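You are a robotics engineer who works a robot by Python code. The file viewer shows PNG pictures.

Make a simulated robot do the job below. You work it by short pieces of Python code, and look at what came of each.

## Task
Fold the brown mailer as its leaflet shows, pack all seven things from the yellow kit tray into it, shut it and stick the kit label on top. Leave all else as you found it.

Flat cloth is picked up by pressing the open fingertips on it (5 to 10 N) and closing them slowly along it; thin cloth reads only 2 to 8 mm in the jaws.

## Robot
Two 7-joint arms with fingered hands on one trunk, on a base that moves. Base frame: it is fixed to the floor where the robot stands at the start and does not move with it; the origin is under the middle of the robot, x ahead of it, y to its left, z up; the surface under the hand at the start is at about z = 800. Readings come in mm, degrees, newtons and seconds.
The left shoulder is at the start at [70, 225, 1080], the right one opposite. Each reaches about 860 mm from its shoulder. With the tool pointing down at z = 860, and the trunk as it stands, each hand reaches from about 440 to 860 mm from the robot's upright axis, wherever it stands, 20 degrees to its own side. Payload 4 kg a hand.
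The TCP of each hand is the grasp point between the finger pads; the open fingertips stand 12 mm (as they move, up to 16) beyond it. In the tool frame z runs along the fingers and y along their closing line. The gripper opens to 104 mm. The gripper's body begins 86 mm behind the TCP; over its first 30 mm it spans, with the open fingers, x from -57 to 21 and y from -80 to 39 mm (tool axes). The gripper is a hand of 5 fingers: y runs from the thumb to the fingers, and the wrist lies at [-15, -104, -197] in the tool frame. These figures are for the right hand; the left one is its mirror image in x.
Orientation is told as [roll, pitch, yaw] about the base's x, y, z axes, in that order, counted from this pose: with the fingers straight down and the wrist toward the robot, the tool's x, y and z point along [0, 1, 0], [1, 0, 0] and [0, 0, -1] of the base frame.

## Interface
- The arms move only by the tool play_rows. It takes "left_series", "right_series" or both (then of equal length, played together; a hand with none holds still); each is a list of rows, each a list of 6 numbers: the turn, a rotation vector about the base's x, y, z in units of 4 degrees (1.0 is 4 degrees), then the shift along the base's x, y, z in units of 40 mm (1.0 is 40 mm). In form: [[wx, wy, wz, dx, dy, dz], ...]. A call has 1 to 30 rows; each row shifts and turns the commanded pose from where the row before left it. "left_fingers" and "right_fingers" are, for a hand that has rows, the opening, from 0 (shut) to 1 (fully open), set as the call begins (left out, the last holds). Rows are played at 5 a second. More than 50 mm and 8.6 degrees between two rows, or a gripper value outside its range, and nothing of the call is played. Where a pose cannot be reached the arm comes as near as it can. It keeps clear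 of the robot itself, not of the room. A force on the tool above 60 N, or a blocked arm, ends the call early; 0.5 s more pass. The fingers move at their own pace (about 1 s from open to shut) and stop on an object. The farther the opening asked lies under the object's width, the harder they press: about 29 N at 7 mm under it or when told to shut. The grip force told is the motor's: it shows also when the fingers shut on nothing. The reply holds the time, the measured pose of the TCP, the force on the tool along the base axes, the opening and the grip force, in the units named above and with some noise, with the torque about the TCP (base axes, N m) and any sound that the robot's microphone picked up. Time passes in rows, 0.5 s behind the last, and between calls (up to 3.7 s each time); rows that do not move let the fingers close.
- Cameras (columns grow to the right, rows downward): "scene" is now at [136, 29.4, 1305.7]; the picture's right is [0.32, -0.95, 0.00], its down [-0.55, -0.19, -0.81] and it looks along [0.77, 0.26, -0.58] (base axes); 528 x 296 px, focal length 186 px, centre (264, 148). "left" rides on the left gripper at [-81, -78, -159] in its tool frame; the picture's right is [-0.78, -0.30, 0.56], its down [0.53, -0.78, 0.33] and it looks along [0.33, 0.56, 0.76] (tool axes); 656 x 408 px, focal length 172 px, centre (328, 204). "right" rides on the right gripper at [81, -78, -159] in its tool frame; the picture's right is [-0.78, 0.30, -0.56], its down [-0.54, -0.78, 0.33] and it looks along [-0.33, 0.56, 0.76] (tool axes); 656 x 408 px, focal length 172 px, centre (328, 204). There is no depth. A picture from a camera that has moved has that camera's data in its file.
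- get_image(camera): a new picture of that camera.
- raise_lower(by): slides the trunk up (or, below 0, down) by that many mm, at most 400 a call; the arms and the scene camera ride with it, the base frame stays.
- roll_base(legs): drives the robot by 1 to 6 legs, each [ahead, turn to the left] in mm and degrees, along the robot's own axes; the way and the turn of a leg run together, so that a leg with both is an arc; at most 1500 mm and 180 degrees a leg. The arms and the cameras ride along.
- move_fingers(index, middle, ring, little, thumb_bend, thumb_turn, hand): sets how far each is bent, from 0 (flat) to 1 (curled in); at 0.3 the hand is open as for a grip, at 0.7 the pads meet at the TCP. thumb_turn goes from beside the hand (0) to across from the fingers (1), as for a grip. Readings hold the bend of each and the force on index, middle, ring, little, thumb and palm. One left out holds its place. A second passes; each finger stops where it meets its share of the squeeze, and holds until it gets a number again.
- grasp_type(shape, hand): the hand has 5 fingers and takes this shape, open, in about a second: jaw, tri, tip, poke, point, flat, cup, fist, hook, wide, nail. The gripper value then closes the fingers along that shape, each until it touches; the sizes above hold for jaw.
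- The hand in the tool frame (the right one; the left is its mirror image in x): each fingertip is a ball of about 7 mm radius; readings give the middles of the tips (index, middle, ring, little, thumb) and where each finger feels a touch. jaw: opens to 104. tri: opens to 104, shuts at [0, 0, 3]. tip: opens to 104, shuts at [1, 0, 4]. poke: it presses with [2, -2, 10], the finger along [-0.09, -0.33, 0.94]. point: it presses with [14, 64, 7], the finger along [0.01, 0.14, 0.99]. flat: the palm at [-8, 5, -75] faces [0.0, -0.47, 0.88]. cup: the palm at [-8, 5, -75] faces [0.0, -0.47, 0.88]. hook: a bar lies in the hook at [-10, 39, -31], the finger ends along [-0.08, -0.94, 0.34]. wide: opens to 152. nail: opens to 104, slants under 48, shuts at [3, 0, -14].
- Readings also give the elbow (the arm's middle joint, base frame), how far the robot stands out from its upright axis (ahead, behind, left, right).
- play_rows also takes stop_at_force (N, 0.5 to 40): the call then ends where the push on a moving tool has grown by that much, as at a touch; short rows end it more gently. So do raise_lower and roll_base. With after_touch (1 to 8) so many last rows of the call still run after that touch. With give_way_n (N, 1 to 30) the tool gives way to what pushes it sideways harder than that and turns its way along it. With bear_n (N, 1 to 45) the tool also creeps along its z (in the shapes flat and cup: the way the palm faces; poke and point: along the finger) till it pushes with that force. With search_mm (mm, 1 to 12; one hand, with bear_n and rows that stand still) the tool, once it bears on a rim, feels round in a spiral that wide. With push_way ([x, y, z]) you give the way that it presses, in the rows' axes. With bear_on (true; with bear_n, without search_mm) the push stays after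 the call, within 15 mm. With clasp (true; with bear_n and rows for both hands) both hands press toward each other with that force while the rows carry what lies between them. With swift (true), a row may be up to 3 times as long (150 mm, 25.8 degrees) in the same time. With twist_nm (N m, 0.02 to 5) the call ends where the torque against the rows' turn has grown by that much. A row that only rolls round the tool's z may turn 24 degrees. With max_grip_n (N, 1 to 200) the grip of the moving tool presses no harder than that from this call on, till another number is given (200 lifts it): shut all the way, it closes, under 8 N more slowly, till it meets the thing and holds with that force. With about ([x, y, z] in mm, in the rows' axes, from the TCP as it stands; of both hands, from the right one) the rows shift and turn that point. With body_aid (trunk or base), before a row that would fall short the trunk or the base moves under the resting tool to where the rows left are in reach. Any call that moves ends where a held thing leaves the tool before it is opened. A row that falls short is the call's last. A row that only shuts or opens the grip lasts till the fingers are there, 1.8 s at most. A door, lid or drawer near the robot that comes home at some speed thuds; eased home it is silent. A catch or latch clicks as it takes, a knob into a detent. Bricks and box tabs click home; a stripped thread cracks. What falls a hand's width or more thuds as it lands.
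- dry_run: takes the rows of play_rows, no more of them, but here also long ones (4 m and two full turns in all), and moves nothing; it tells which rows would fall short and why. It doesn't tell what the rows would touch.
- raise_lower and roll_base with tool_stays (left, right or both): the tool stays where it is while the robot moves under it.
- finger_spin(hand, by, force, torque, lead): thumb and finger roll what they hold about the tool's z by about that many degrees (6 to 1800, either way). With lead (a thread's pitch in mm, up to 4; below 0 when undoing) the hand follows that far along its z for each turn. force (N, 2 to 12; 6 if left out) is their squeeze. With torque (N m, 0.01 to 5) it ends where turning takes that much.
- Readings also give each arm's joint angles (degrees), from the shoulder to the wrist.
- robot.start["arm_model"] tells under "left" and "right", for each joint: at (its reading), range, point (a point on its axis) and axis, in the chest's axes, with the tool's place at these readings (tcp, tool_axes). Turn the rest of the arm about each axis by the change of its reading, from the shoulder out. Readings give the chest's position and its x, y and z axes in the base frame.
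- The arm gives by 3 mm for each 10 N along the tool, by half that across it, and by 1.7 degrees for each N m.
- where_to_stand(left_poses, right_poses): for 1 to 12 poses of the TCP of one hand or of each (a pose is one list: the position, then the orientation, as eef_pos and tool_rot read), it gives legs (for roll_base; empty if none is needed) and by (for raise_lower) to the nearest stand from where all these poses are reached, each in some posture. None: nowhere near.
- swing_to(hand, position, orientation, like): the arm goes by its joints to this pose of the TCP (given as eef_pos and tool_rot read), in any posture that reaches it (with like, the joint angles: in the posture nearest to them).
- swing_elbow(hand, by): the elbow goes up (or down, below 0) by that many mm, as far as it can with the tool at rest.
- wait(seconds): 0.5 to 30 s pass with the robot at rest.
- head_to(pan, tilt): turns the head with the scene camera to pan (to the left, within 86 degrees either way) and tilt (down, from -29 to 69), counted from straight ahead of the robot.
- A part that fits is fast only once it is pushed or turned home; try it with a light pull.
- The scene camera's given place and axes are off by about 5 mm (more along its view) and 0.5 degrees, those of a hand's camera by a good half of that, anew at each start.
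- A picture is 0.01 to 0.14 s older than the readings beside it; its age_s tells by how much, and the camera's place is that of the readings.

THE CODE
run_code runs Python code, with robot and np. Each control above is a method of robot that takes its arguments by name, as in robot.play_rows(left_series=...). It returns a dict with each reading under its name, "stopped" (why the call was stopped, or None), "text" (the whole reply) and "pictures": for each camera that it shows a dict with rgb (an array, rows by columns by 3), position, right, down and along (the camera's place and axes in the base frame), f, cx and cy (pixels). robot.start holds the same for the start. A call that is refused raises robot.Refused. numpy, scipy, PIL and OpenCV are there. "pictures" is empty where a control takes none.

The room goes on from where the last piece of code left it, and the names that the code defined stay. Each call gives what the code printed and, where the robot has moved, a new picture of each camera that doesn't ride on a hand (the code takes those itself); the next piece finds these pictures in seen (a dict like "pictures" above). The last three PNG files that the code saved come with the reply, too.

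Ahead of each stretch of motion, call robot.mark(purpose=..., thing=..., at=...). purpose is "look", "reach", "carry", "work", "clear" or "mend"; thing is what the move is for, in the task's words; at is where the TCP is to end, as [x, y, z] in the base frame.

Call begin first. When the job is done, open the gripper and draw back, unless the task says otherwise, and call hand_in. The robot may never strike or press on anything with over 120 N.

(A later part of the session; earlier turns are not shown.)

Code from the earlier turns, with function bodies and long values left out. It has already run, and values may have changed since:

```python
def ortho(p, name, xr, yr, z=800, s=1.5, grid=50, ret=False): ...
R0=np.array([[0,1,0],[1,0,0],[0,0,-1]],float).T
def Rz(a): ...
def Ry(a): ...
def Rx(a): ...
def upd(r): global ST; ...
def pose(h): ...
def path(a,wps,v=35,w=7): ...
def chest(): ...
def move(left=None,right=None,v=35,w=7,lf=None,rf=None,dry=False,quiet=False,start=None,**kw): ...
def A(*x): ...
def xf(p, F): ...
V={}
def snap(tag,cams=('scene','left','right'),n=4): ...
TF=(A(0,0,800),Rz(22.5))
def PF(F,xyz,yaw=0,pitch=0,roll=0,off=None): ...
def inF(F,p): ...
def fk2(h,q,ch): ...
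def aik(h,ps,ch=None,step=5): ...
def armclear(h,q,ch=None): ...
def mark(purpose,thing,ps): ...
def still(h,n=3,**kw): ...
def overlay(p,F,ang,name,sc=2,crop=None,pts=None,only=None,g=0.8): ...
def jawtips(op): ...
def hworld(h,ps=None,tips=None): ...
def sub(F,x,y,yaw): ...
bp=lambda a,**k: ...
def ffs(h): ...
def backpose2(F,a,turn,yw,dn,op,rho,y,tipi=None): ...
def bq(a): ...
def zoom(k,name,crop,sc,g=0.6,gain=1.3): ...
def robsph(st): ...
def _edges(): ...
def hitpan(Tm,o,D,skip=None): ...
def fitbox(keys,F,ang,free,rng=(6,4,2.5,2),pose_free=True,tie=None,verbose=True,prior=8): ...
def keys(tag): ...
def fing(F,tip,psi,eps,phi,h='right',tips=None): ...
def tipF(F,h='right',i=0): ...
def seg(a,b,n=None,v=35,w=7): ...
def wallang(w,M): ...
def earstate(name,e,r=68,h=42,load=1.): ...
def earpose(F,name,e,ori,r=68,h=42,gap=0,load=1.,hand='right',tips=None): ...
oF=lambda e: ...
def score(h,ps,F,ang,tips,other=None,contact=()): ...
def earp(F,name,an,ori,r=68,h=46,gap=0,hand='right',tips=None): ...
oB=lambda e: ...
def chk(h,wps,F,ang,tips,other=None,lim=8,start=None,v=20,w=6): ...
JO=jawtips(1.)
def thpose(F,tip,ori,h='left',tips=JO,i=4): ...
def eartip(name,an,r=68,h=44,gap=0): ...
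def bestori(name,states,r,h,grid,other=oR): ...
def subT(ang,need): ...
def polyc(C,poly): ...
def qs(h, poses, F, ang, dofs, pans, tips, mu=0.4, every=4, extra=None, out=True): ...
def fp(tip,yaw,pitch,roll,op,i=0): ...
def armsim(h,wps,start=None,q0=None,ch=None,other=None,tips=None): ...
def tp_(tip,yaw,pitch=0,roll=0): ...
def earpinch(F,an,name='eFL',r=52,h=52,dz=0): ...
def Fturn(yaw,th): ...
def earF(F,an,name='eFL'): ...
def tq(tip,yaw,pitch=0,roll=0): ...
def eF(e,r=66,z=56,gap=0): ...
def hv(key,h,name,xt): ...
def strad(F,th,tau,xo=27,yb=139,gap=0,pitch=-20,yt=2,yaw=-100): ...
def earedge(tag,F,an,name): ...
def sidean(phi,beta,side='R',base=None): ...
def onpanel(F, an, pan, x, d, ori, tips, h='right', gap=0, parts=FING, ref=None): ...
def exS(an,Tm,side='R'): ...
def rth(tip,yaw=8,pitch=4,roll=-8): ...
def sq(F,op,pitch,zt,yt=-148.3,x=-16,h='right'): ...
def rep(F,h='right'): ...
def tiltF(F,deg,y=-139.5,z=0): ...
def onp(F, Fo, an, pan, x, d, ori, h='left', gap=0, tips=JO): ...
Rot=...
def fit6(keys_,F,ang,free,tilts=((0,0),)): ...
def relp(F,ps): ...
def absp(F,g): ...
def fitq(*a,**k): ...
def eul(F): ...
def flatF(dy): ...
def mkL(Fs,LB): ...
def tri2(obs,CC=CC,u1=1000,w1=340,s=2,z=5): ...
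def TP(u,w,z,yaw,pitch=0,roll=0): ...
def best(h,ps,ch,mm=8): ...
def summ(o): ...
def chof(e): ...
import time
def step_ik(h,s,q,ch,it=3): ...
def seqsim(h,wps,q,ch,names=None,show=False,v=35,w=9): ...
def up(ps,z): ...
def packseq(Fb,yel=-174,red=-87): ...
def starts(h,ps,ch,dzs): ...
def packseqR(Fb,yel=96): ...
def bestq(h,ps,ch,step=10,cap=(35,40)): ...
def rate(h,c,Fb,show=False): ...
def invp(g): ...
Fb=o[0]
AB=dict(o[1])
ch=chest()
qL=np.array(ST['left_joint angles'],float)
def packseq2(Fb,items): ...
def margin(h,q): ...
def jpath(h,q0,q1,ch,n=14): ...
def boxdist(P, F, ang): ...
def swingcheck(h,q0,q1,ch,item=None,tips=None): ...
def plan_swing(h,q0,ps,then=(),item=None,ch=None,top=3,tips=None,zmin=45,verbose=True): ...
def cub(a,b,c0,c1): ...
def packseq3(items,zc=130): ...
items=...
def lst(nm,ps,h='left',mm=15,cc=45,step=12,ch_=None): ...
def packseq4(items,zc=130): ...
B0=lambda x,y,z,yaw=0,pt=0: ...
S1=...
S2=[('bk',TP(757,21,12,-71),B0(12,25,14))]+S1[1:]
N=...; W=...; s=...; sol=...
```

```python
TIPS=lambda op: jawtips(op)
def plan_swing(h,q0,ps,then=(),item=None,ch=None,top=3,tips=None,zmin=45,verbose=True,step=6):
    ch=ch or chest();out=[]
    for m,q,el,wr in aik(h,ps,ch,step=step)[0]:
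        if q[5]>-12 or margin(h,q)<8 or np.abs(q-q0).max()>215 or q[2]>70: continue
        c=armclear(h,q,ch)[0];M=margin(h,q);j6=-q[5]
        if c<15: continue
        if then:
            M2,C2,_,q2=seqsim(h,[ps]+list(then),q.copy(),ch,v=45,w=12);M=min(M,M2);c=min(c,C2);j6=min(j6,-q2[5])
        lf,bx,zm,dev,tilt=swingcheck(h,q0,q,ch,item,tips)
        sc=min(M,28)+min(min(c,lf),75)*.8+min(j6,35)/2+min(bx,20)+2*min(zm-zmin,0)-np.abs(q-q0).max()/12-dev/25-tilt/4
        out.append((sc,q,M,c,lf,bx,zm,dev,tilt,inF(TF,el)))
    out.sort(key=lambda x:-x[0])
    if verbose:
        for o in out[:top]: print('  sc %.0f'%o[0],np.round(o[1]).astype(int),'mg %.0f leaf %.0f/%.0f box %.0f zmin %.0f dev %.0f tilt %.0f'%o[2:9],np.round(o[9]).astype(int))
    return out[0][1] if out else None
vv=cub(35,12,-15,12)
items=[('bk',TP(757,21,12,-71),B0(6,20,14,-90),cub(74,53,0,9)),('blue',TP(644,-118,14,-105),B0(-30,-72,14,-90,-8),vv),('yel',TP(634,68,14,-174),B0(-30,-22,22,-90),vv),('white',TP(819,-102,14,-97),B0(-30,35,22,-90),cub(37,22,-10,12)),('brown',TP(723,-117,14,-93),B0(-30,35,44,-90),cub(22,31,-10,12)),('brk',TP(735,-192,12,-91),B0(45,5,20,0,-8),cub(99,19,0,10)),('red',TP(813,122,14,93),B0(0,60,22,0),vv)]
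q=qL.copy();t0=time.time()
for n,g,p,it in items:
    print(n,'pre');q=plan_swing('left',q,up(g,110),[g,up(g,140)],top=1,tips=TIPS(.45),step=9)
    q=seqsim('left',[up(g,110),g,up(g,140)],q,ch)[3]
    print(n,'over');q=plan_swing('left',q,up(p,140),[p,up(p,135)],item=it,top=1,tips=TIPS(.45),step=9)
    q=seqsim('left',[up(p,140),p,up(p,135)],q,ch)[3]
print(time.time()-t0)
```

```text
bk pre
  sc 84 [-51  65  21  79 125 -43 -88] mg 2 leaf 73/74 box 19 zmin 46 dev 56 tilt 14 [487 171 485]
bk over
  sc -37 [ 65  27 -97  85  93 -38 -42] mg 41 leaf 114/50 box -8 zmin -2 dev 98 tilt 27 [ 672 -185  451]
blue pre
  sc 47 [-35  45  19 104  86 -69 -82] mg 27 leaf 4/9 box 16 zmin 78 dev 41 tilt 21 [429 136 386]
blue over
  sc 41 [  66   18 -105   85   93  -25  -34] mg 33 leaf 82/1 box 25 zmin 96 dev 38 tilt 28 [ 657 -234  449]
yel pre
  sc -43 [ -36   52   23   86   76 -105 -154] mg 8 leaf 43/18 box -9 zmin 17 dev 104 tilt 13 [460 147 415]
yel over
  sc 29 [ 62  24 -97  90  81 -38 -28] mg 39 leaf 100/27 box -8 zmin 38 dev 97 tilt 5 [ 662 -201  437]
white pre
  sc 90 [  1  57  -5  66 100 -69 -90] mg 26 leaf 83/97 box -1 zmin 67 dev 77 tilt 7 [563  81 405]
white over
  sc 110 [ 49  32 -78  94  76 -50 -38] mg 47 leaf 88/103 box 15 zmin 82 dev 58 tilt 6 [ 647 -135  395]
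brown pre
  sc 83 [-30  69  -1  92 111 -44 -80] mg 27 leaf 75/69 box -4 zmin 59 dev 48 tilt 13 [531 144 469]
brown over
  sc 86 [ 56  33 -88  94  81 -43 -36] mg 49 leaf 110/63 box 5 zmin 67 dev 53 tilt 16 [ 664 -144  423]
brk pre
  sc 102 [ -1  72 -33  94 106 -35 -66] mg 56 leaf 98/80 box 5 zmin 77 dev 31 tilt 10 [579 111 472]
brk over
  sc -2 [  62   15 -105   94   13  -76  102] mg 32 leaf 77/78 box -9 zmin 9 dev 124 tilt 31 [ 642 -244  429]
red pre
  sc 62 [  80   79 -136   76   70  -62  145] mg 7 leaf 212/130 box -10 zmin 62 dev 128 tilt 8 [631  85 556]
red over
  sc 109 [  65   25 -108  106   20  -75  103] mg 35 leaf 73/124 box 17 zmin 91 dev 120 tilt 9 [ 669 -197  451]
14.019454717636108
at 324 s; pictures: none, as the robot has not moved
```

```python
rng_=np.random.default_rng(0)
LA_,LD_=TF[0]+TF[1]@A(327,0,0),TF[1]@A(151,0,262)
def leafd(P):
    L=(np.atleast_2d(P)-TF[0])@TF[1];d=A(151,0,262);t=np.clip((L-A(327,0,0))@d/(d@d),0,1);c=A(327,0,0)+t[:,None]*d;c[:,1]=np.clip(L[:,1],-249,172);return np.linalg.norm(L-c,axis=1)
HP=np.array([(81,-78,-159,35),(-15,-50,-125,45),(-15,0,-80,45),(0,-60,0,12),(-10,60,0,25),(-15,50,-45,35)],float)
T8=np.linspace(0,1,8)[:,None];T10=np.linspace(0,1,10)[:,None]
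def fclear(h,p,R,Pj):
    s=1 if h=='right' else -1
    P=np.r_[Pj[1]+(Pj[3]-Pj[1])*T8,Pj[3]+(Pj[5]-Pj[3])*T10,p+(HP[:,:3]*A(s,1,1))@R.T]
    return (leafd(P)-np.r_[[58]*8,[52]*10,HP[:,3]]).min()
def rsim(h,wps,q,ch,v=30,w=8,lam=1e-5):
    a=wps[0];M=C=999;J6=999;Q=[]
    for b in wps[1:]:
        for s in path(a,[b[:2]],v=v,w=w):
            for _ in range(2):
                p,R,Pj,Ax=fk2(h,q,ch);Pj=np.array(Pj);Ax=np.array(Ax)
                e=np.r_[(s[0]-p)/1000,Rot.from_matrix(s[1]@R.T).as_rotvec()]
                J=np.r_[np.cross(Ax,(p-Pj)/1000).T,Ax.T]
                q=q+np.degrees(J.T@np.linalg.solve(J@J.T+lam*np.eye(6),e))
            M=min(M,margin(h,q));C=min(C,fclear(h,p,R,Pj));J6=min(J6,abs(q[5]))
            if np.linalg.norm(e[:3])>.012: M=min(M,-30)
        a=b[:2];Q.append(q.copy())
    return M,C,J6,Q
def elb(h,q,ch=None): return inF(TF,fk2(h,q,ch or chest())[2][3])
def yawof(ps,F=None): return Rot.from_matrix((F or TF)[1].T@ps[1]@R0.T).as_euler('ZYX',degrees=True)
def via(a,b,x,dyaw=None):
    ea,eb=yawof(a),yawof(b);d=(eb[0]-ea[0]+180)%360-180 if dyaw is None else dyaw
    m=(a[0]+b[0])/2;t=b[0]-a[0];n=A(-t[1],t[0],0);n/=np.linalg.norm(n)
    return (m+n*x[0]+A(0,0,x[1]),TF[1]@Rz(ea[0]+d/2+x[2])@Ry((ea[1]+eb[1])/2+x[3])@Rx((ea[2]+eb[2])/2+x[4])@R0)
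def plan_rows(h,q0,a,b,then=(),zt=None,item=None,tips=None,N=160,dyaw=None,ch=None,pre=(),verbose=True,wz=.25):
    ch=ch or chest();tips=JO if tips is None else tips
    if pre: q0=rsim(h,list(pre)+[a],q0,ch)[3][-1]
    sig=A(45,35,25,10,10)
    def ev(x):
        v_=via(a,b,x,dyaw);M,C,J6,Q=rsim(h,[a,v_,b]+list(then),q0.copy(),ch)
        bx=999
        for s in path(a,[v_,b],v=60,w=20):
            n,Cc,r=hworld(h,s,tips)
            if item is not None: Cc=np.r_[Cc,s[0]+item@s[1].T];r=np.r_[r,np.zeros(len(item))]
            bx=min(bx,(boxdist(Cc,Fb,AB)-r).min())
        ze=elb(h,Q[-1],ch)[2]
        sc=min(M,24)*1.5+min(C,65)+min(J6,25)*.6+2*min(bx,14)-3*np.sum((x/sig)**2)-(wz*abs(ze-zt) if zt else 0)
        return sc,x,M,C,J6,bx,Q,v_
    bst=ev(np.zeros(5));
    for i in range(N):
        x=bst[1]*(i>N/4)+rng_.normal(size=5)*sig*(1.2 if i<=N/4 else .4);x[1]=abs(x[1])
        o=ev(x)
        if o[0]>bst[0]: bst=o
    if verbose: print('  via',np.round(bst[1]).astype(int),'mg %.0f leaf %.0f j6 %.0f box %.0f'%bst[2:6],np.round(bst[6][-1]).astype(int),np.round(elb(h,bst[6][-1],ch)).astype(int))
    return bst[7],bst[6]
q=qL.copy();a=pose('left');t0=time.time()
for n,g,p,it in items[:5]:
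    print(n);v_,Q=plan_rows('left',q,a,up(g,90),[g],tips=TIPS(.45),N=50,zt=440)
    v_,Q=plan_rows('left',Q[-1],up(g,125),up(p,125),[p],item=it,tips=TIPS(.45),pre=[g],N=50,zt=340)
    q=rsim('left',[p,up(p,120)],Q[-1],ch)[3][-1];a=up(p,120)
print(time.time()-t0)
```

```text
bk
  via [-13   0  21 -11  -2] mg 15 leaf 88 j6 16 box 31 [ -23   63  -15   59  141  -41 -107] [522 131 433]
  via [ 40   0 -14 -14  15] mg -7 leaf 68 j6 27 box 16 [ 38  16 -69  61  80 -47 -65] [ 581 -191  334]
blue
  via [-42   7   4  -6  -1] mg 25 leaf 74 j6 26 box 19 [  -5   71  -49   86  133  -30 -110] [566 117 463]
  via [ 58   4  10 -20  -2] mg 25 leaf 42 j6 26 box 21 [ 37  10 -75  60  85 -38 -64] [ 557 -220  325]
yel
  via [-46  19  -4  -2   0] mg 7 leaf 69 j6 44 box 20 [  16   75  -78   68  119  -63 -165] [594 103 483]
  via [ 25  27  -1 -10  -1] mg 18 leaf 66 j6 41 box 27 [ 40  16 -79  68  76 -41 -51] [ 586 -197  340]
white
  via [  8   5 -12   1   2] mg 28 leaf 74 j6 42 box 15 [  25   57  -58   41  135  -56 -114] [612  31 412]
  via [0 0 0 0 0] mg 31 leaf 80 j6 41 box 27 [ 40  24 -79  73  81 -41 -56] [ 606 -156  349]
brown
  via [ 12   6   2  -7 -12] mg 22 leaf 68 j6 29 box 19 [   7   69  -57   74  141  -32 -107] [584  97 453]
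  via [ 6 20 -3 -2  0] mg 29 leaf 65 j6 29 box 27 [ 37  25 -71  78  75 -47 -53] [ 599 -144  341]
39.20089364051819
at 324 s; pictures: none, as the robot has not moved
```

```python
gb=TP(757,21,12,-71)
for zpre in (110,):
    for m,q1,el,wr in aik('left',up(gb,zpre),ch,step=6)[0]:
        if q1[5]>0 and margin('left',q1)>12 and abs(q1[4])<100 and q1[2]<40:
            print(np.round(q1).astype(int),np.round(inF(TF,el)).astype(int),'leaf %.0f box %.0f zmin %.0f dev %.0f tilt %.0f'%swingcheck('left',qL,q1,ch,None,TIPS(.45)))
```

```text
[-30  42  38  79 -92  69 102] [433 123 371] leaf 25 box -10 zmin 98 dev 269 tilt 57
[-33  45  35  79 -88  65 102] [437 134 387] leaf 33 box -9 zmin 98 dev 251 tilt 53
[-36  48  32  79 -83  62 101] [442 145 403] leaf 41 box -9 zmin 98 dev 234 tilt 49
[-39  51  30  79 -78  58 101] [449 153 419] leaf 49 box -7 zmin 93 dev 218 tilt 45
[-42  54  28  79 -73  54  99] [457 160 436] leaf 56 box -4 zmin 85 dev 202 tilt 41
[-45  58  25  79 -67  50  98] [466 166 453] leaf 62 box -1 zmin 77 dev 188 tilt 38
[-48  61  23  79 -61  47  95] [476 169 469] leaf 69 box 5 zmin 66 dev 174 tilt 34
[-51  65  21  79 -55  43  92] [487 171 485] leaf 74 box 12 zmin 57 dev 160 tilt 31
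[ 33  92 -97  79  11  33  51] [581 135 575] leaf 108 box 19 zmin 45 dev 135 tilt 18
[-36  94 -32  79  21  34  44] [595 124 583] leaf 103 box 20 zmin 6 dev 111 tilt 13
[-53  97 -20  79  31  35  38] [608 111 590] leaf 101 box 21 zmin -2 dev 108 tilt 14
at 324 s; pictures: none, as the robot has not moved
```

```python
t0=time.time()
bk=cub(74,53,0,9);br=cub(99,19,0,10);gr=TP(735,-192,12,-91)
for zt in (400,430):
    print('zt',zt)
    v1,Q=plan_rows('left',qL.copy(),pose('left'),up(gb,90),[gb],tips=TIPS(.45),N=50,zt=zt,wz=.5)
    for nm,p in (('box0',B0(12,20,14,0)),('box-90',B0(6,20,14,-90))):
        print(nm);v2,Q2=plan_rows('left',Q[-1],up(gb,135),up(p,135),[p],item=bk,tips=TIPS(1),pre=[gb],N=90,zt=370)
print(time.time()-t0)
```

```text
zt 400
  via [ 11   0  26 -10  -7] mg 15 leaf 74 j6 13 box 28 [ -23   62  -14   59  139  -41 -106] [519 131 431]
box0
  via [ 33  21 -25  12  -8] mg -63 leaf 73 j6 21 box 17 [-129  167   72   77   11  -62  103] [ 605 -236  374]
box-90
  via [28  2 -9 -4 -4] mg -44 leaf 95 j6 11 box 16 [-110  171   43   61  171  -18 -101] [ 637 -281  456]
zt 430
  via [-22   4  22  -9   1] mg 16 leaf 87 j6 9 box 31 [ -23   61  -11   59  137  -42 -105] [516 131 427]
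box0
  via [  8  23 -28  11  -9] mg -64 leaf 70 j6 22 box 17 [-130  167   74   77   10  -62  102] [ 604 -233  371]
box-90
  via [ 32   4   2 -15   1] mg -7 leaf 66 j6 25 box 16 [ 37  16 -68  61  79 -48 -65] [ 580 -191  332]
39.91556096076965
at 324 s; pictures: none, as the robot has not moved
```

```python
def via(a,b,x,dyaw=None):
    ea,eb=yawof(a),yawof(b);d=(eb[0]-ea[0]+180)%360-180 if dyaw is None else dyaw
    m=(a[0]+b[0])/2;t=b[0]-a[0];n=A(-t[1],t[0],0);n/=np.linalg.norm(n);m[2]=.75*max(a[0][2],b[0][2])+.25*min(a[0][2],b[0][2])
    return (m+n*x[0]+A(0,0,x[1]),TF[1]@Rz(ea[0]+d/2+x[2])@Ry((ea[1]+eb[1])/2+x[3])@Rx((ea[2]+eb[2])/2+x[4])@R0)
t0=time.time()
items=[('bk',TP(757,21,12,-71),B0(6,20,14,-90),bk,1),('white',TP(819,-102,14,-97),B0(-30,45,22,-90),cub(37,22,-10,12),.5),('brk',gr,B0(45,5,20,0,-8),br,.4),('red',TP(813,122,14,93),B0(0,-70,14,0),vv,.3)]
q=qL.copy();a=pose('left')
for n,g,p,it,op in items:
    print(n);v_,Q=plan_rows('left',q,a,up(g,65),[g],tips=TIPS(.45),N=50,zt=420 if n!='brk' else 440)
    v_,Q=plan_rows('left',Q[-1],up(g,65),up(p,128),[p],item=it,tips=TIPS(op),pre=[g],N=70,zt=360)
    q=rsim('left',[p,up(p,120)],Q[-1],ch)[3][-1];a=up(p,120)
print(time.time()-t0)
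```

```text
bk
  via [-46   3  17 -13   8] mg 22 leaf 93 j6 12 box 32 [ -23   61  -11   59  136  -42 -105] [516 131 427]
  via [ 15  11  11 -14  -9] mg 21 leaf 59 j6 30 box 16 [ 36  15 -65  61  77 -49 -65] [ 574 -190  328]
white
  via [0 0 0 0 0] mg 29 leaf 102 j6 47 box 15 [  19   54  -40   41  121  -60 -110] [598  32 395]
  via [0 0 0 0 0] mg 43 leaf 66 j6 46 box 24 [ 33  23 -66  74  74 -48 -59] [ 583 -141  327]
brk
  via [0 0 0 0 0] mg 51 leaf 67 j6 32 box 14 [  8  60 -45  75 113 -33 -82] [577  72 410]
  via [24 25 37 25  1] mg 32 leaf -6 j6 26 box -1 [ 29   9 -74  72 -15 -60  82] [ 528 -199  300]
red
  via [ -6  13 -21   9  -3] mg 32 leaf 28 j6 72 box 14 [  4  59 -32  56  39 -72 130] [569  77 407]
  via [16  2 49 13 -6] mg 3 leaf 37 j6 66 box 20 [ 41   0 -95  65   5 -66  93] [ 533 -275  335]
33.34654760360718
at 324 s; pictures: none, as the robot has not moved
```

```python
t0=time.time()
p=B0(45,5,20,0,-8)
for m,q1,el,wr in aik('left',gr,ch,step=7)[0]:
    if q1[5]<0 and margin('left',q1)>15 and 415<el[2]-800<520 and q1[2]<0 and q1[4]>0:
        print(np.round(q1).astype(int),np.round(inF(TF,el)).astype(int))
        v_,Q=plan_rows('left',q1.copy(),up(gr,65),up(p,128),[p],item=br,tips=TIPS(.4),pre=[gr],N=70,zt=380)
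print(time.time()-t0)
```

```text
[ 11  61 -51  75 118 -31 -85] [585  71 418]
  via [13 24 25 28 -6] mg 33 leaf 9 j6 26 box -1 [ 33  10 -80  72 -12 -61  86] [ 543 -205  311]
[ 19  64 -64  75 128 -27 -89] [601  66 433]
  via [ 42  34  27  26 -10] mg 34 leaf 41 j6 22 box -1 [ 41  11 -93  72  -5 -62  96] [ 571 -224  337]
[ 28  65 -78  75 140 -24 -96] [615  58 447]
  via [22 33 10 23 -4] mg 32 leaf 64 j6 15 box -1 [  48   10 -104   72    1  -62  104] [ 587 -243  359]
13.237163305282593
at 324 s; pictures: none, as the robot has not moved
```

```python
t0=time.time()
ch2=(ch[0]+A(0,0,30),ch[1])
items=[('bk',TP(757,21,12,-71),B0(6,20,14,-90),bk,1,440),('blue',TP(644,-118,14,-105),B0(-30,-65,14,-90,-5),vv,.3,470),('yel',TP(634,68,14,-84),B0(-30,-10,22,-90),vv,.7,470),('white',TP(819,-102,14,-97,4),B0(-30,50,22,-90),cub(37,22,-10,12),.5,420),('brown',TP(723,-117,14,-93),B0(-30,50,44,-90),cub(22,31,-10,12),.65,460),('brk',gr,B0(45,5,20,0,-8),br,.4,465),('red',TP(813,122,14,93),B0(0,-60,14,0),vv,.3,430)]
a=pose('left');a=(a[0]+A(0,0,30),a[1]);q=qL.copy()
for n,g,p,it,op,zt in items:
    print(n);v_,Q=plan_rows('left',q,a,up(g,65),[g],tips=TIPS(.45),N=36,zt=zt,ch=ch2)
    v_,Q=plan_rows('left',Q[-1],up(g,65),up(p,132),[p],item=it,tips=TIPS(op),pre=[g],N=40,zt=380,ch=ch2)
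    q=rsim('left',[p,up(p,120)],Q[-1],ch2)[3][-1];a=up(p,120)
print(time.time()-t0)
```

```text
bk
  via [-26   2  18  -3  -2] mg 17 leaf 100 j6 17 box 58 [ -14   58  -21   50  141  -43 -111] [525 111 436]
  via [14 12  6  0 -7] mg 18 leaf 64 j6 27 box 16 [ 35  12 -65  52  80 -47 -72] [ 561 -205  352]
blue
  via [-31  36  -2  -8   9] mg 34 leaf 64 j6 29 box 27 [  -8   64  -44   79  127  -33 -110] [550 110 458]
  via [44 25  7 -2 -4] mg 28 leaf 35 j6 29 box 33 [ 33   5 -68  52  79 -41 -69] [ 532 -229  342]
yel
  via [-97   9  22  -8 -12] mg 7 leaf 41 j6 25 box 16 [ -42   59   -7   64  147  -44 -129] [469 159 471]
  via [71  7  0 -8 -2] mg 7 leaf 42 j6 28 box 29 [ 32  13 -66  62  71 -46 -61] [ 551 -191  341]
white
  via [-2 17  5 -2  2] mg 22 leaf 71 j6 41 box 23 [  22   49  -40   34  115  -59 -111] [600   5 409]
  via [0 0 0 0 0] mg 44 leaf 66 j6 46 box 27 [ 31  21 -65  67  76 -47 -66] [ 570 -148  347]
brown
  via [ 13  20 -16   1   0] mg 33 leaf 65 j6 34 box 23 [   0   61  -41   67  129  -37 -104] [560  89 440]
  via [ 3  3  0 -4 -6] mg 38 leaf 71 j6 34 box 26 [ 34  24 -70  72  77 -46 -60] [ 589 -142  362]
brk
  via [0 0 0 0 0] mg 47 leaf 68 j6 31 box 15 [ 10  56 -48  68 117 -33 -89] [575  56 421]
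  via [27  8 22 28 -9] mg 30 leaf 9 j6 26 box -1 [ 31   7 -78  64 -16 -56  87] [ 524 -211  332]
red
  via [-12  30 -22   6   1] mg 32 leaf 45 j6 66 box 14 [ 10  55 -39  46  40 -66 129] [576  53 420]
  via [31 14 13  5 -9] mg 18 leaf 30 j6 61 box 30 [ 35  -1 -87  60  -2 -61  89] [ 509 -261  344]
32.83110761642456
at 324 s; pictures: none, as the robot has not moved
```

```python
ch=chest()
def qnow(h='left'): return np.array(ST[h+'_joint angles'],float)
def report(h,Qp=None):
    q=qnow(h);print('  q',np.round(q).astype(int),'elb',np.round(inF(TF,A(*ST[h+'_elbow']))).astype(int),'leaf %.0f'%armclear(h,q)[0],'' if Qp is None else 'pred %s'%np.round(Qp).astype(int),'tcp',np.round(inF(TF,pose(h)[0]),1),np.round(yawof(pose(h)),1))
WT=JO*A(1,1.15,1)
v_,Q=plan_rows('left',qnow(),pose('left'),up(gb,62),[gb,up(gb,60)],tips=WT,N=120,zt=470)
mark('reach','booklet in the kit tray',gb)
r=upd(robot.grasp_type(shape='wide',hand='left'));print(ST['left_opening'],ST['left_fingertips'])
r=move(left=[v_,up(gb,62)],lf=.8,v=42,w=8);report('left',Q[1]);print(ST['left_opening'],ST['left_fingertips'])
snap('v75')
zoom('v75_left','a.png',(0,0,656,408),2)
ortho(xf(V['v75_left'],TF),'b.png',(560,920),(-260,200),z=11,s=2.6,grid=25)
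```

```text
  via [-52  13  11  -7  15] mg 25 leaf 89 j6 5 box 33 [ -38   67    0   70  138  -39 -100] [514 154 471]
145.0 [[-5.7, 81.8, -12.3], [11.1, 78.3, -10.4], [26.9, 78.5, -12.5], [45.1, 70.7, -31.2], [1.1, -82.2, -13.1]]
t 328.4 stopped: None
left pos [691.6, 307.3, 862.8] rot [-0.1, 0.2, -48.2] F [-0.6, 0.2, 0.1] T [-0.02, 0.02, -0.01] open 123.0 grip 0.0 ff [0.0, 0.0, 0.0, 0.0, 0.1, 0.0] elb [413.0, 338.6, 1271.8]
  >> left joints allow a turn about the tool's z of: [120.0, -60.0]
  q [-38  66   2  71 135 -39 -97] elb [511 155 472] leaf 122 pred [-38  67   1  71 138 -39 -99] tcp [756.6  19.2  62.8] [-70.7   0.2  -0.1]
123.0 [[-5.4, 67.2, -3.4], [11.0, 67.5, -0.3], [27.2, 68.1, -4.8], [42.7, 65.1, -23.8], [0.2, -68.4, -3.6]]
at 328 s; pictures: scene, a.png, b.png
```

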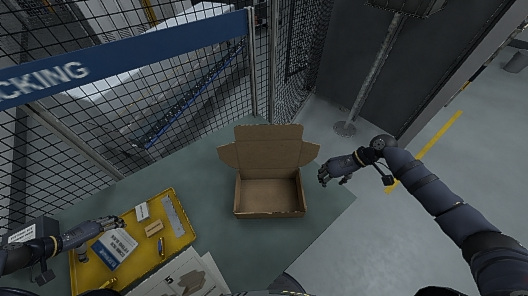

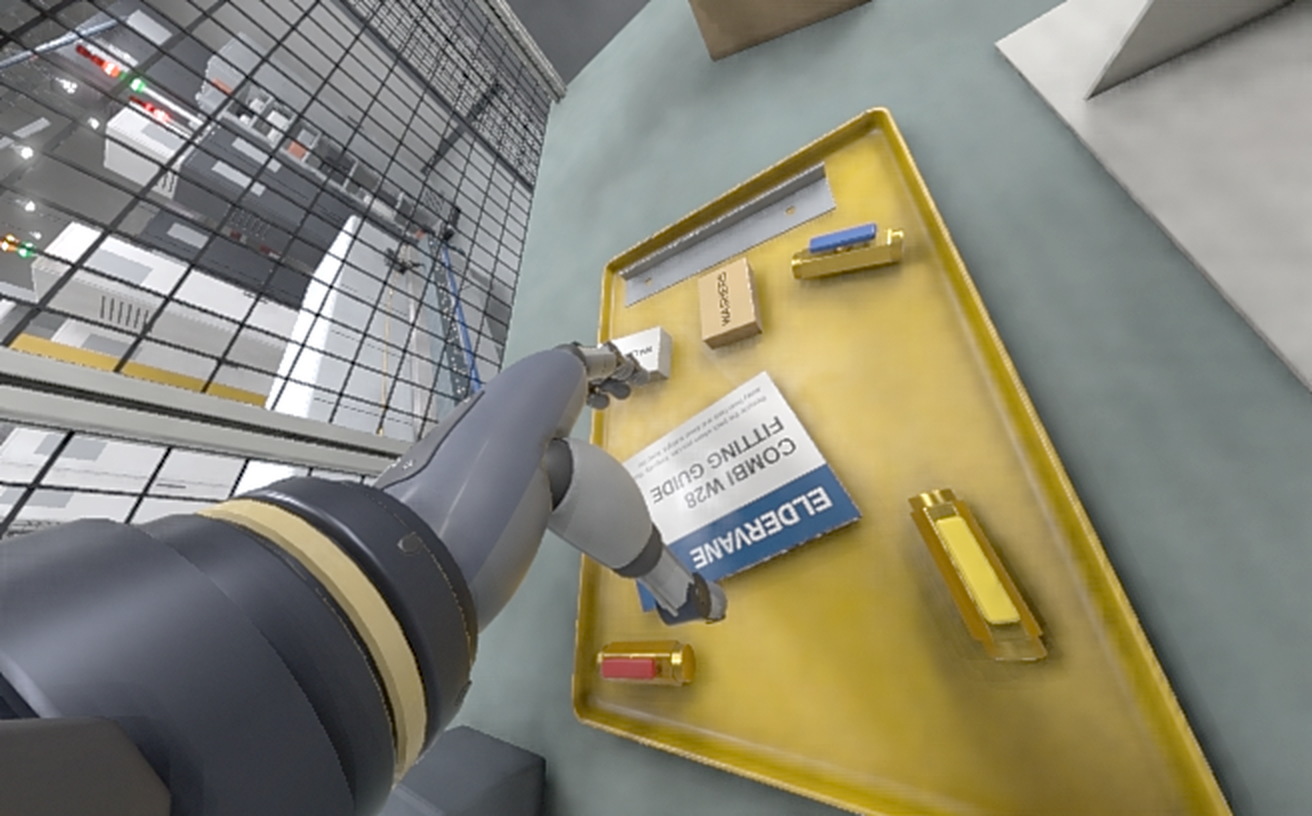

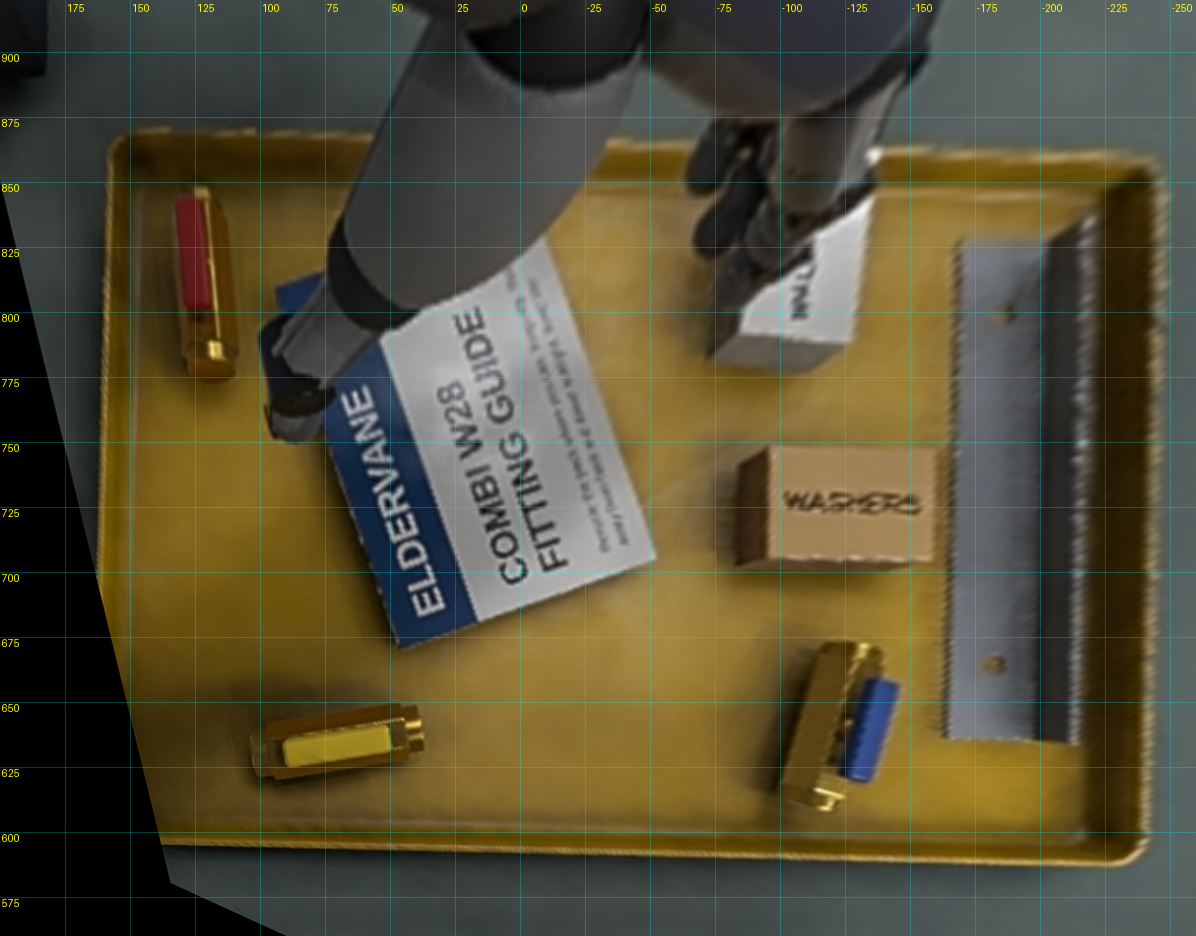

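```python
gb=TP(756.5,21,12.3,-70.8,-0.7)
r=move(left=[(*up(gb,25),1),(*gb,2)]);rep(TF,'left')
r=still('left',5,left_fingers=0.0,max_grip_n=16);rep(TF,'left');report('left')
snap('v76',cams=('left',))
zoom('v76_left','a.png',(200,100,520,380),4)
```

```text
t 330.1 stopped: None
left pos [691.4, 309.4, 812.2] rot [0.3, -0.8, -48.1] F [-0.1, 0.9, 0.9] T [0.01, -0.03, 0.01] open 123.0 grip 0.1 ff [0.0, 0.0, 0.0, 0.0, 0.1, 0.0] elb [417.4, 311.9, 1215.4]
  >> left joints allow a turn about the tool's z of: [100.0, -70.0]
   tips [[774.4, -43.9, 16.5], [790.0, -38.7, 13.5], [805.4, -33.9, 18.1], [734.6, 85.9, 14.8]] ff [0.0, 0.0, 0.0, 0.0, 0.1, 0.0] F [0.3 0.9 0.9] op 123.0 grip 0.1 []
t 332.2 stopped: None
left pos [689.8, 311.4, 814.5] rot [0.4, -0.7, -48.2] F [-0.8, 2.2, 4.0] T [0.0, -0.05, -0.03] open 99.8 grip 15.5 ff [8.4, 6.6, 3.0, 0.1, 17.4, 0.0] elb [415.4, 311.9, 1216.2]
  >> left_mean force: [0.0, 0.17, 2.22]
  >> left_touch: [[-6.0, 55.3, 2.5], [10.0, 58.1, 6.7], [27.8, 55.0, 2.2], -, [-1.1, -49.6, 1.3]]
  >> right_mean force: [-0.24, -0.24, -0.01]
  >> left joints allow a turn about the tool's z of: [100.0, -70.0]
   tips [[770.4, -35.1, 13.4], [787.0, -29.8, 12.0], [803.0, -22.8, 14.8], [738.6, 75.0, 10.7]] ff [8.4, 6.6, 3.0, 0.1, 17.4, 0.0] F [0.1 2.3 4. ] op 99.8 grip 15.5 []
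  q [ -25   58   -5   59  130  -44 -103] elb [503 129 416] leaf 82  tcp [756.5  23.7  14.5] [-70.7  -0.7   0.4]
at 332 s; pictures: scene, a.png
```

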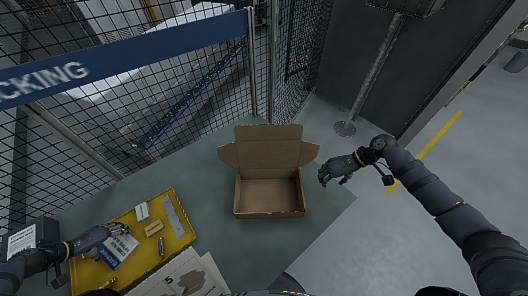

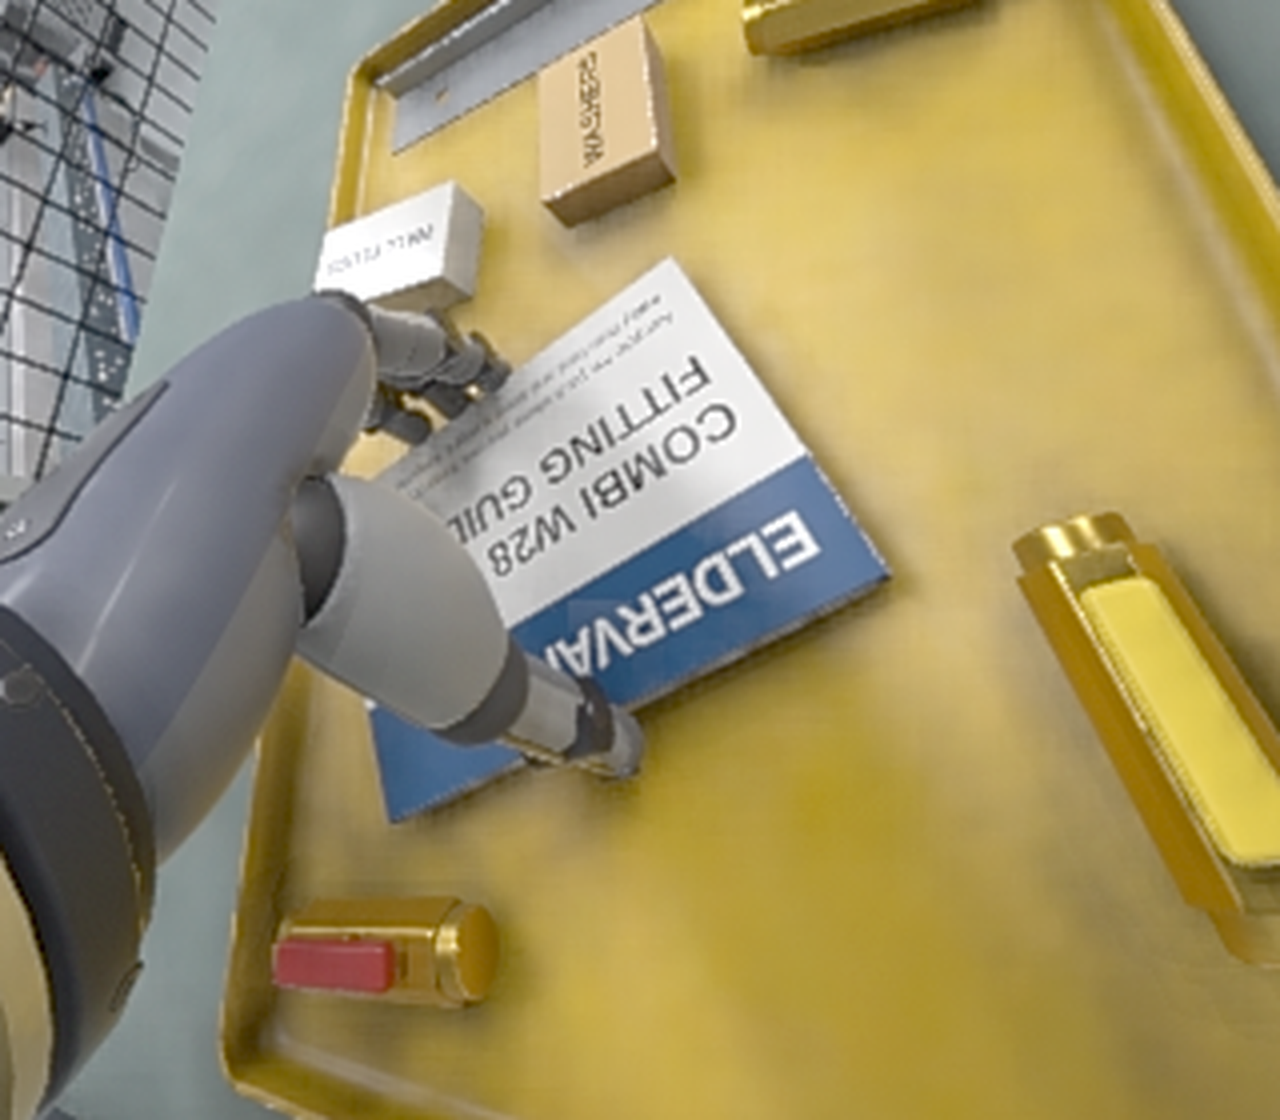

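```python
g0=pose('left')
pb=B0(6,45,14,-90)
mark('carry','booklet: into the mailer',pb)
r=move(left=[(*up(g0,22),2),(*up(g0,58),2)]);rep(TF,'left');report('left')
snap('v77',cams=('left',))
zoom('v77_left','a.png',(200,100,520,380),4)
v_,Q=plan_rows('left',qnow(),pose('left'),up(pb,125),[pb,up(pb,110)],item=bk,tips=JO,N=120,zt=385)
```

```text
t 334.1 stopped: None
left pos [690.4, 308.3, 855.4] rot [0.3, -0.6, -48.2] F [-0.9, 0.0, -1.0] T [0.01, 0.02, 0.02] open 99.8 grip 15.4 ff [7.9, 4.9, 3.2, 0.0, 16.1, 0.0] elb [405.5, 338.3, 1260.6]
  >> left_touch: [[-6.9, 54.9, 2.1], [10.4, 55.1, 3.3], [27.3, 54.8, 1.9], -, [0.8, -49.8, 0.4]]
  >> left joints allow a turn about the tool's z of: [110.0, -70.0]
   tips [[769.8, -38.2, 54.2], [786.4, -32.9, 52.8], [800.8, -25.8, 56.5], [737.7, 72.1, 53.5]] ff [7.9, 4.9, 3.2, 0.0, 16.1, 0.0] F [-0.8  0.3 -1. ] op 99.8 grip 15.4 []
  q [-37  65   2  69 135 -40 -99] elb [504 157 461] leaf 114  tcp [755.8  20.6  55.4] [-70.7  -0.6   0.3]
  via [ 13  12  16 -15  -6] mg 28 leaf 63 j6 25 box 16 [ 39  26 -63  82  74 -58 -51] [ 612 -147  355]
at 334 s; pictures: scene, a.png
```

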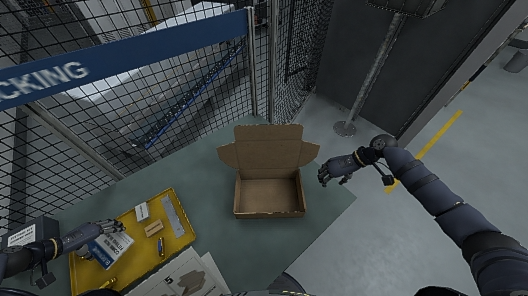

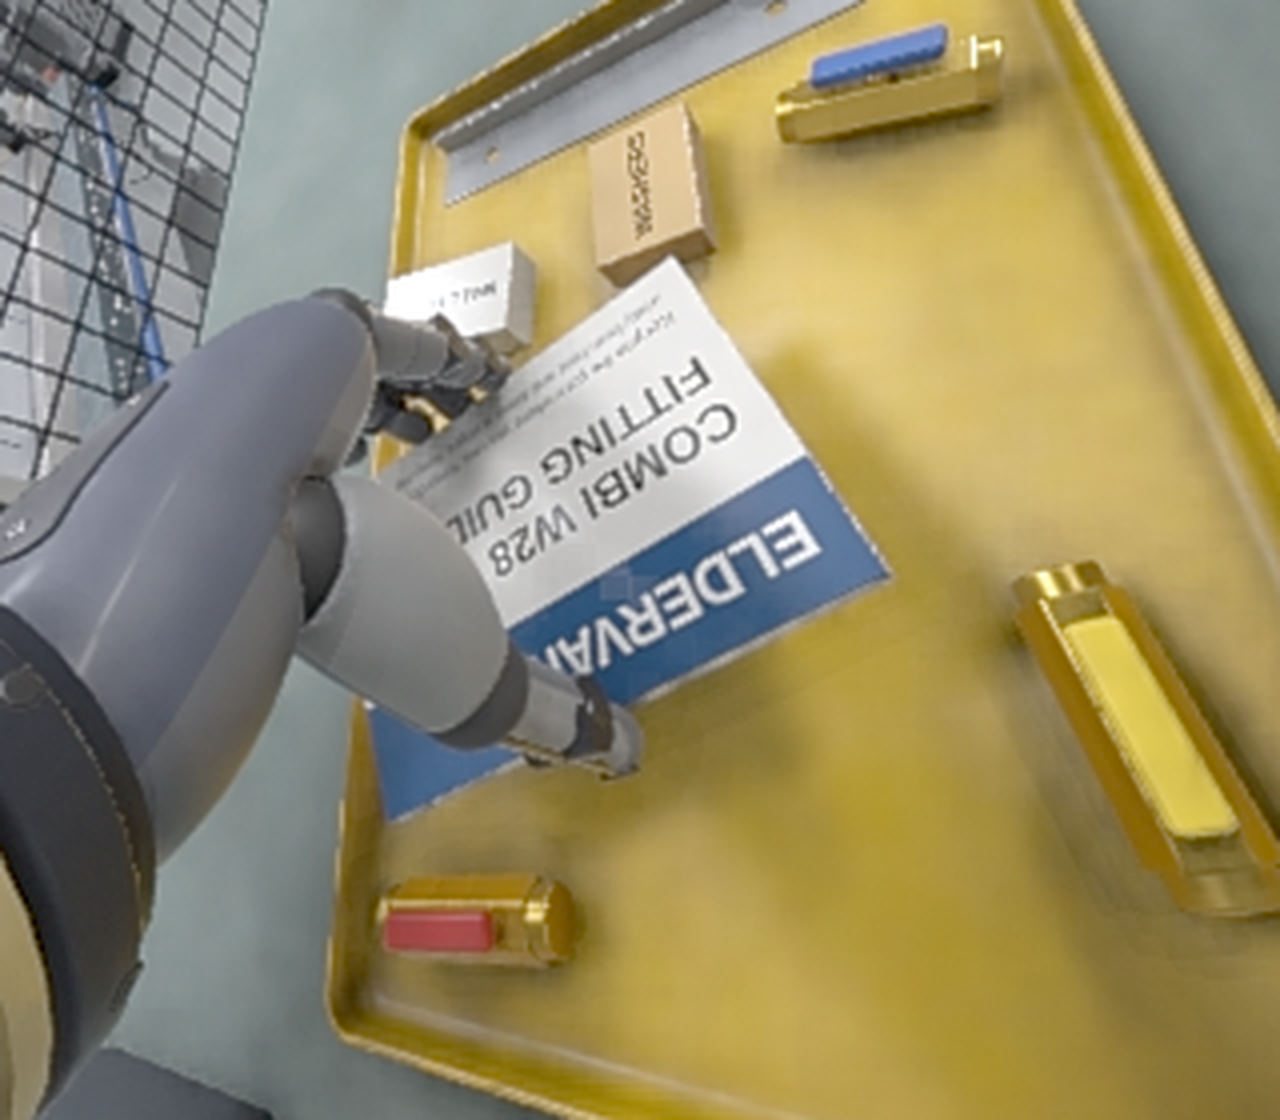

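```python
r=move(left=[v_,up(pb,125),up(pb,100)],v=38,w=7);rep(Fb,'left');report('left',Q[1])
snap('v78')
o=fitq(keys('v78'),Fb,AB,['F','B','lid']);print(o[4])
overlay(V['v78_left'],o[0],o[1],'a.png',sc=3,crop=(160,60,560,380))
overlay(V['v78_right'],o[0],o[1],'b.png',sc=5,crop=(240,60,440,260))
overlay(V['v78_scene'],o[0],o[1],'c.png',sc=7,crop=(200,130,330,230))
print(np.round(inF(o[0],pose('left')[0]),1),np.round(yawof(pose('left'),o[0]),1))
```

```text
t 338.0 stopped: None
left pos [732.4, -264.6, 899.5] rot [-0.2, -0.1, -105.2] F [0.5, 0.2, -0.8] T [-0.03, -0.01, -0.01] open 100.4 grip 15.5 ff [8.2, 4.0, 1.9, 0.0, 14.0, 0.1] elb [616.9, 93.5, 1148.0]
  >> left_touch: [[-5.5, 54.8, 3.1], [10.9, 53.9, 3.1], [28.0, 54.2, 2.8], -, [0.2, -50.5, 1.6]]
  >> left joints allow a turn about the tool's z of: [130.0, -130.0]
   tips [[-1.5, -13.3, 97.9], [15.8, -14.6, 96.3], [32.8, -12.7, 99.3], [5.7, 102.4, 96.9]] ff [8.2, 4.0, 1.9, 0.0, 14.0, 0.1] F [ 0.4  0.3 -0.8] op 100.4 grip 15.5 []
  q [ 38  25 -62  80  74 -58 -54] elb [ 606 -150  348] leaf 95 pred [ 40  26 -63  84  74 -59 -49] tcp [ 575.4 -524.7   99.5] [-127.7   -0.1   -0.2]
pose [ 542.6 -558.2] yaw -37.1 {'F': (np.float64(87.9), 84), 'B': (np.float64(83.1), 0), 'lid': (np.float64(3.7), 0)} n 376 med 0.68
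[ 6.  46.5 99.5] [-90.6  -0.1  -0.2]
at 338 s; pictures: scene, a.png, b.png, c.png
```

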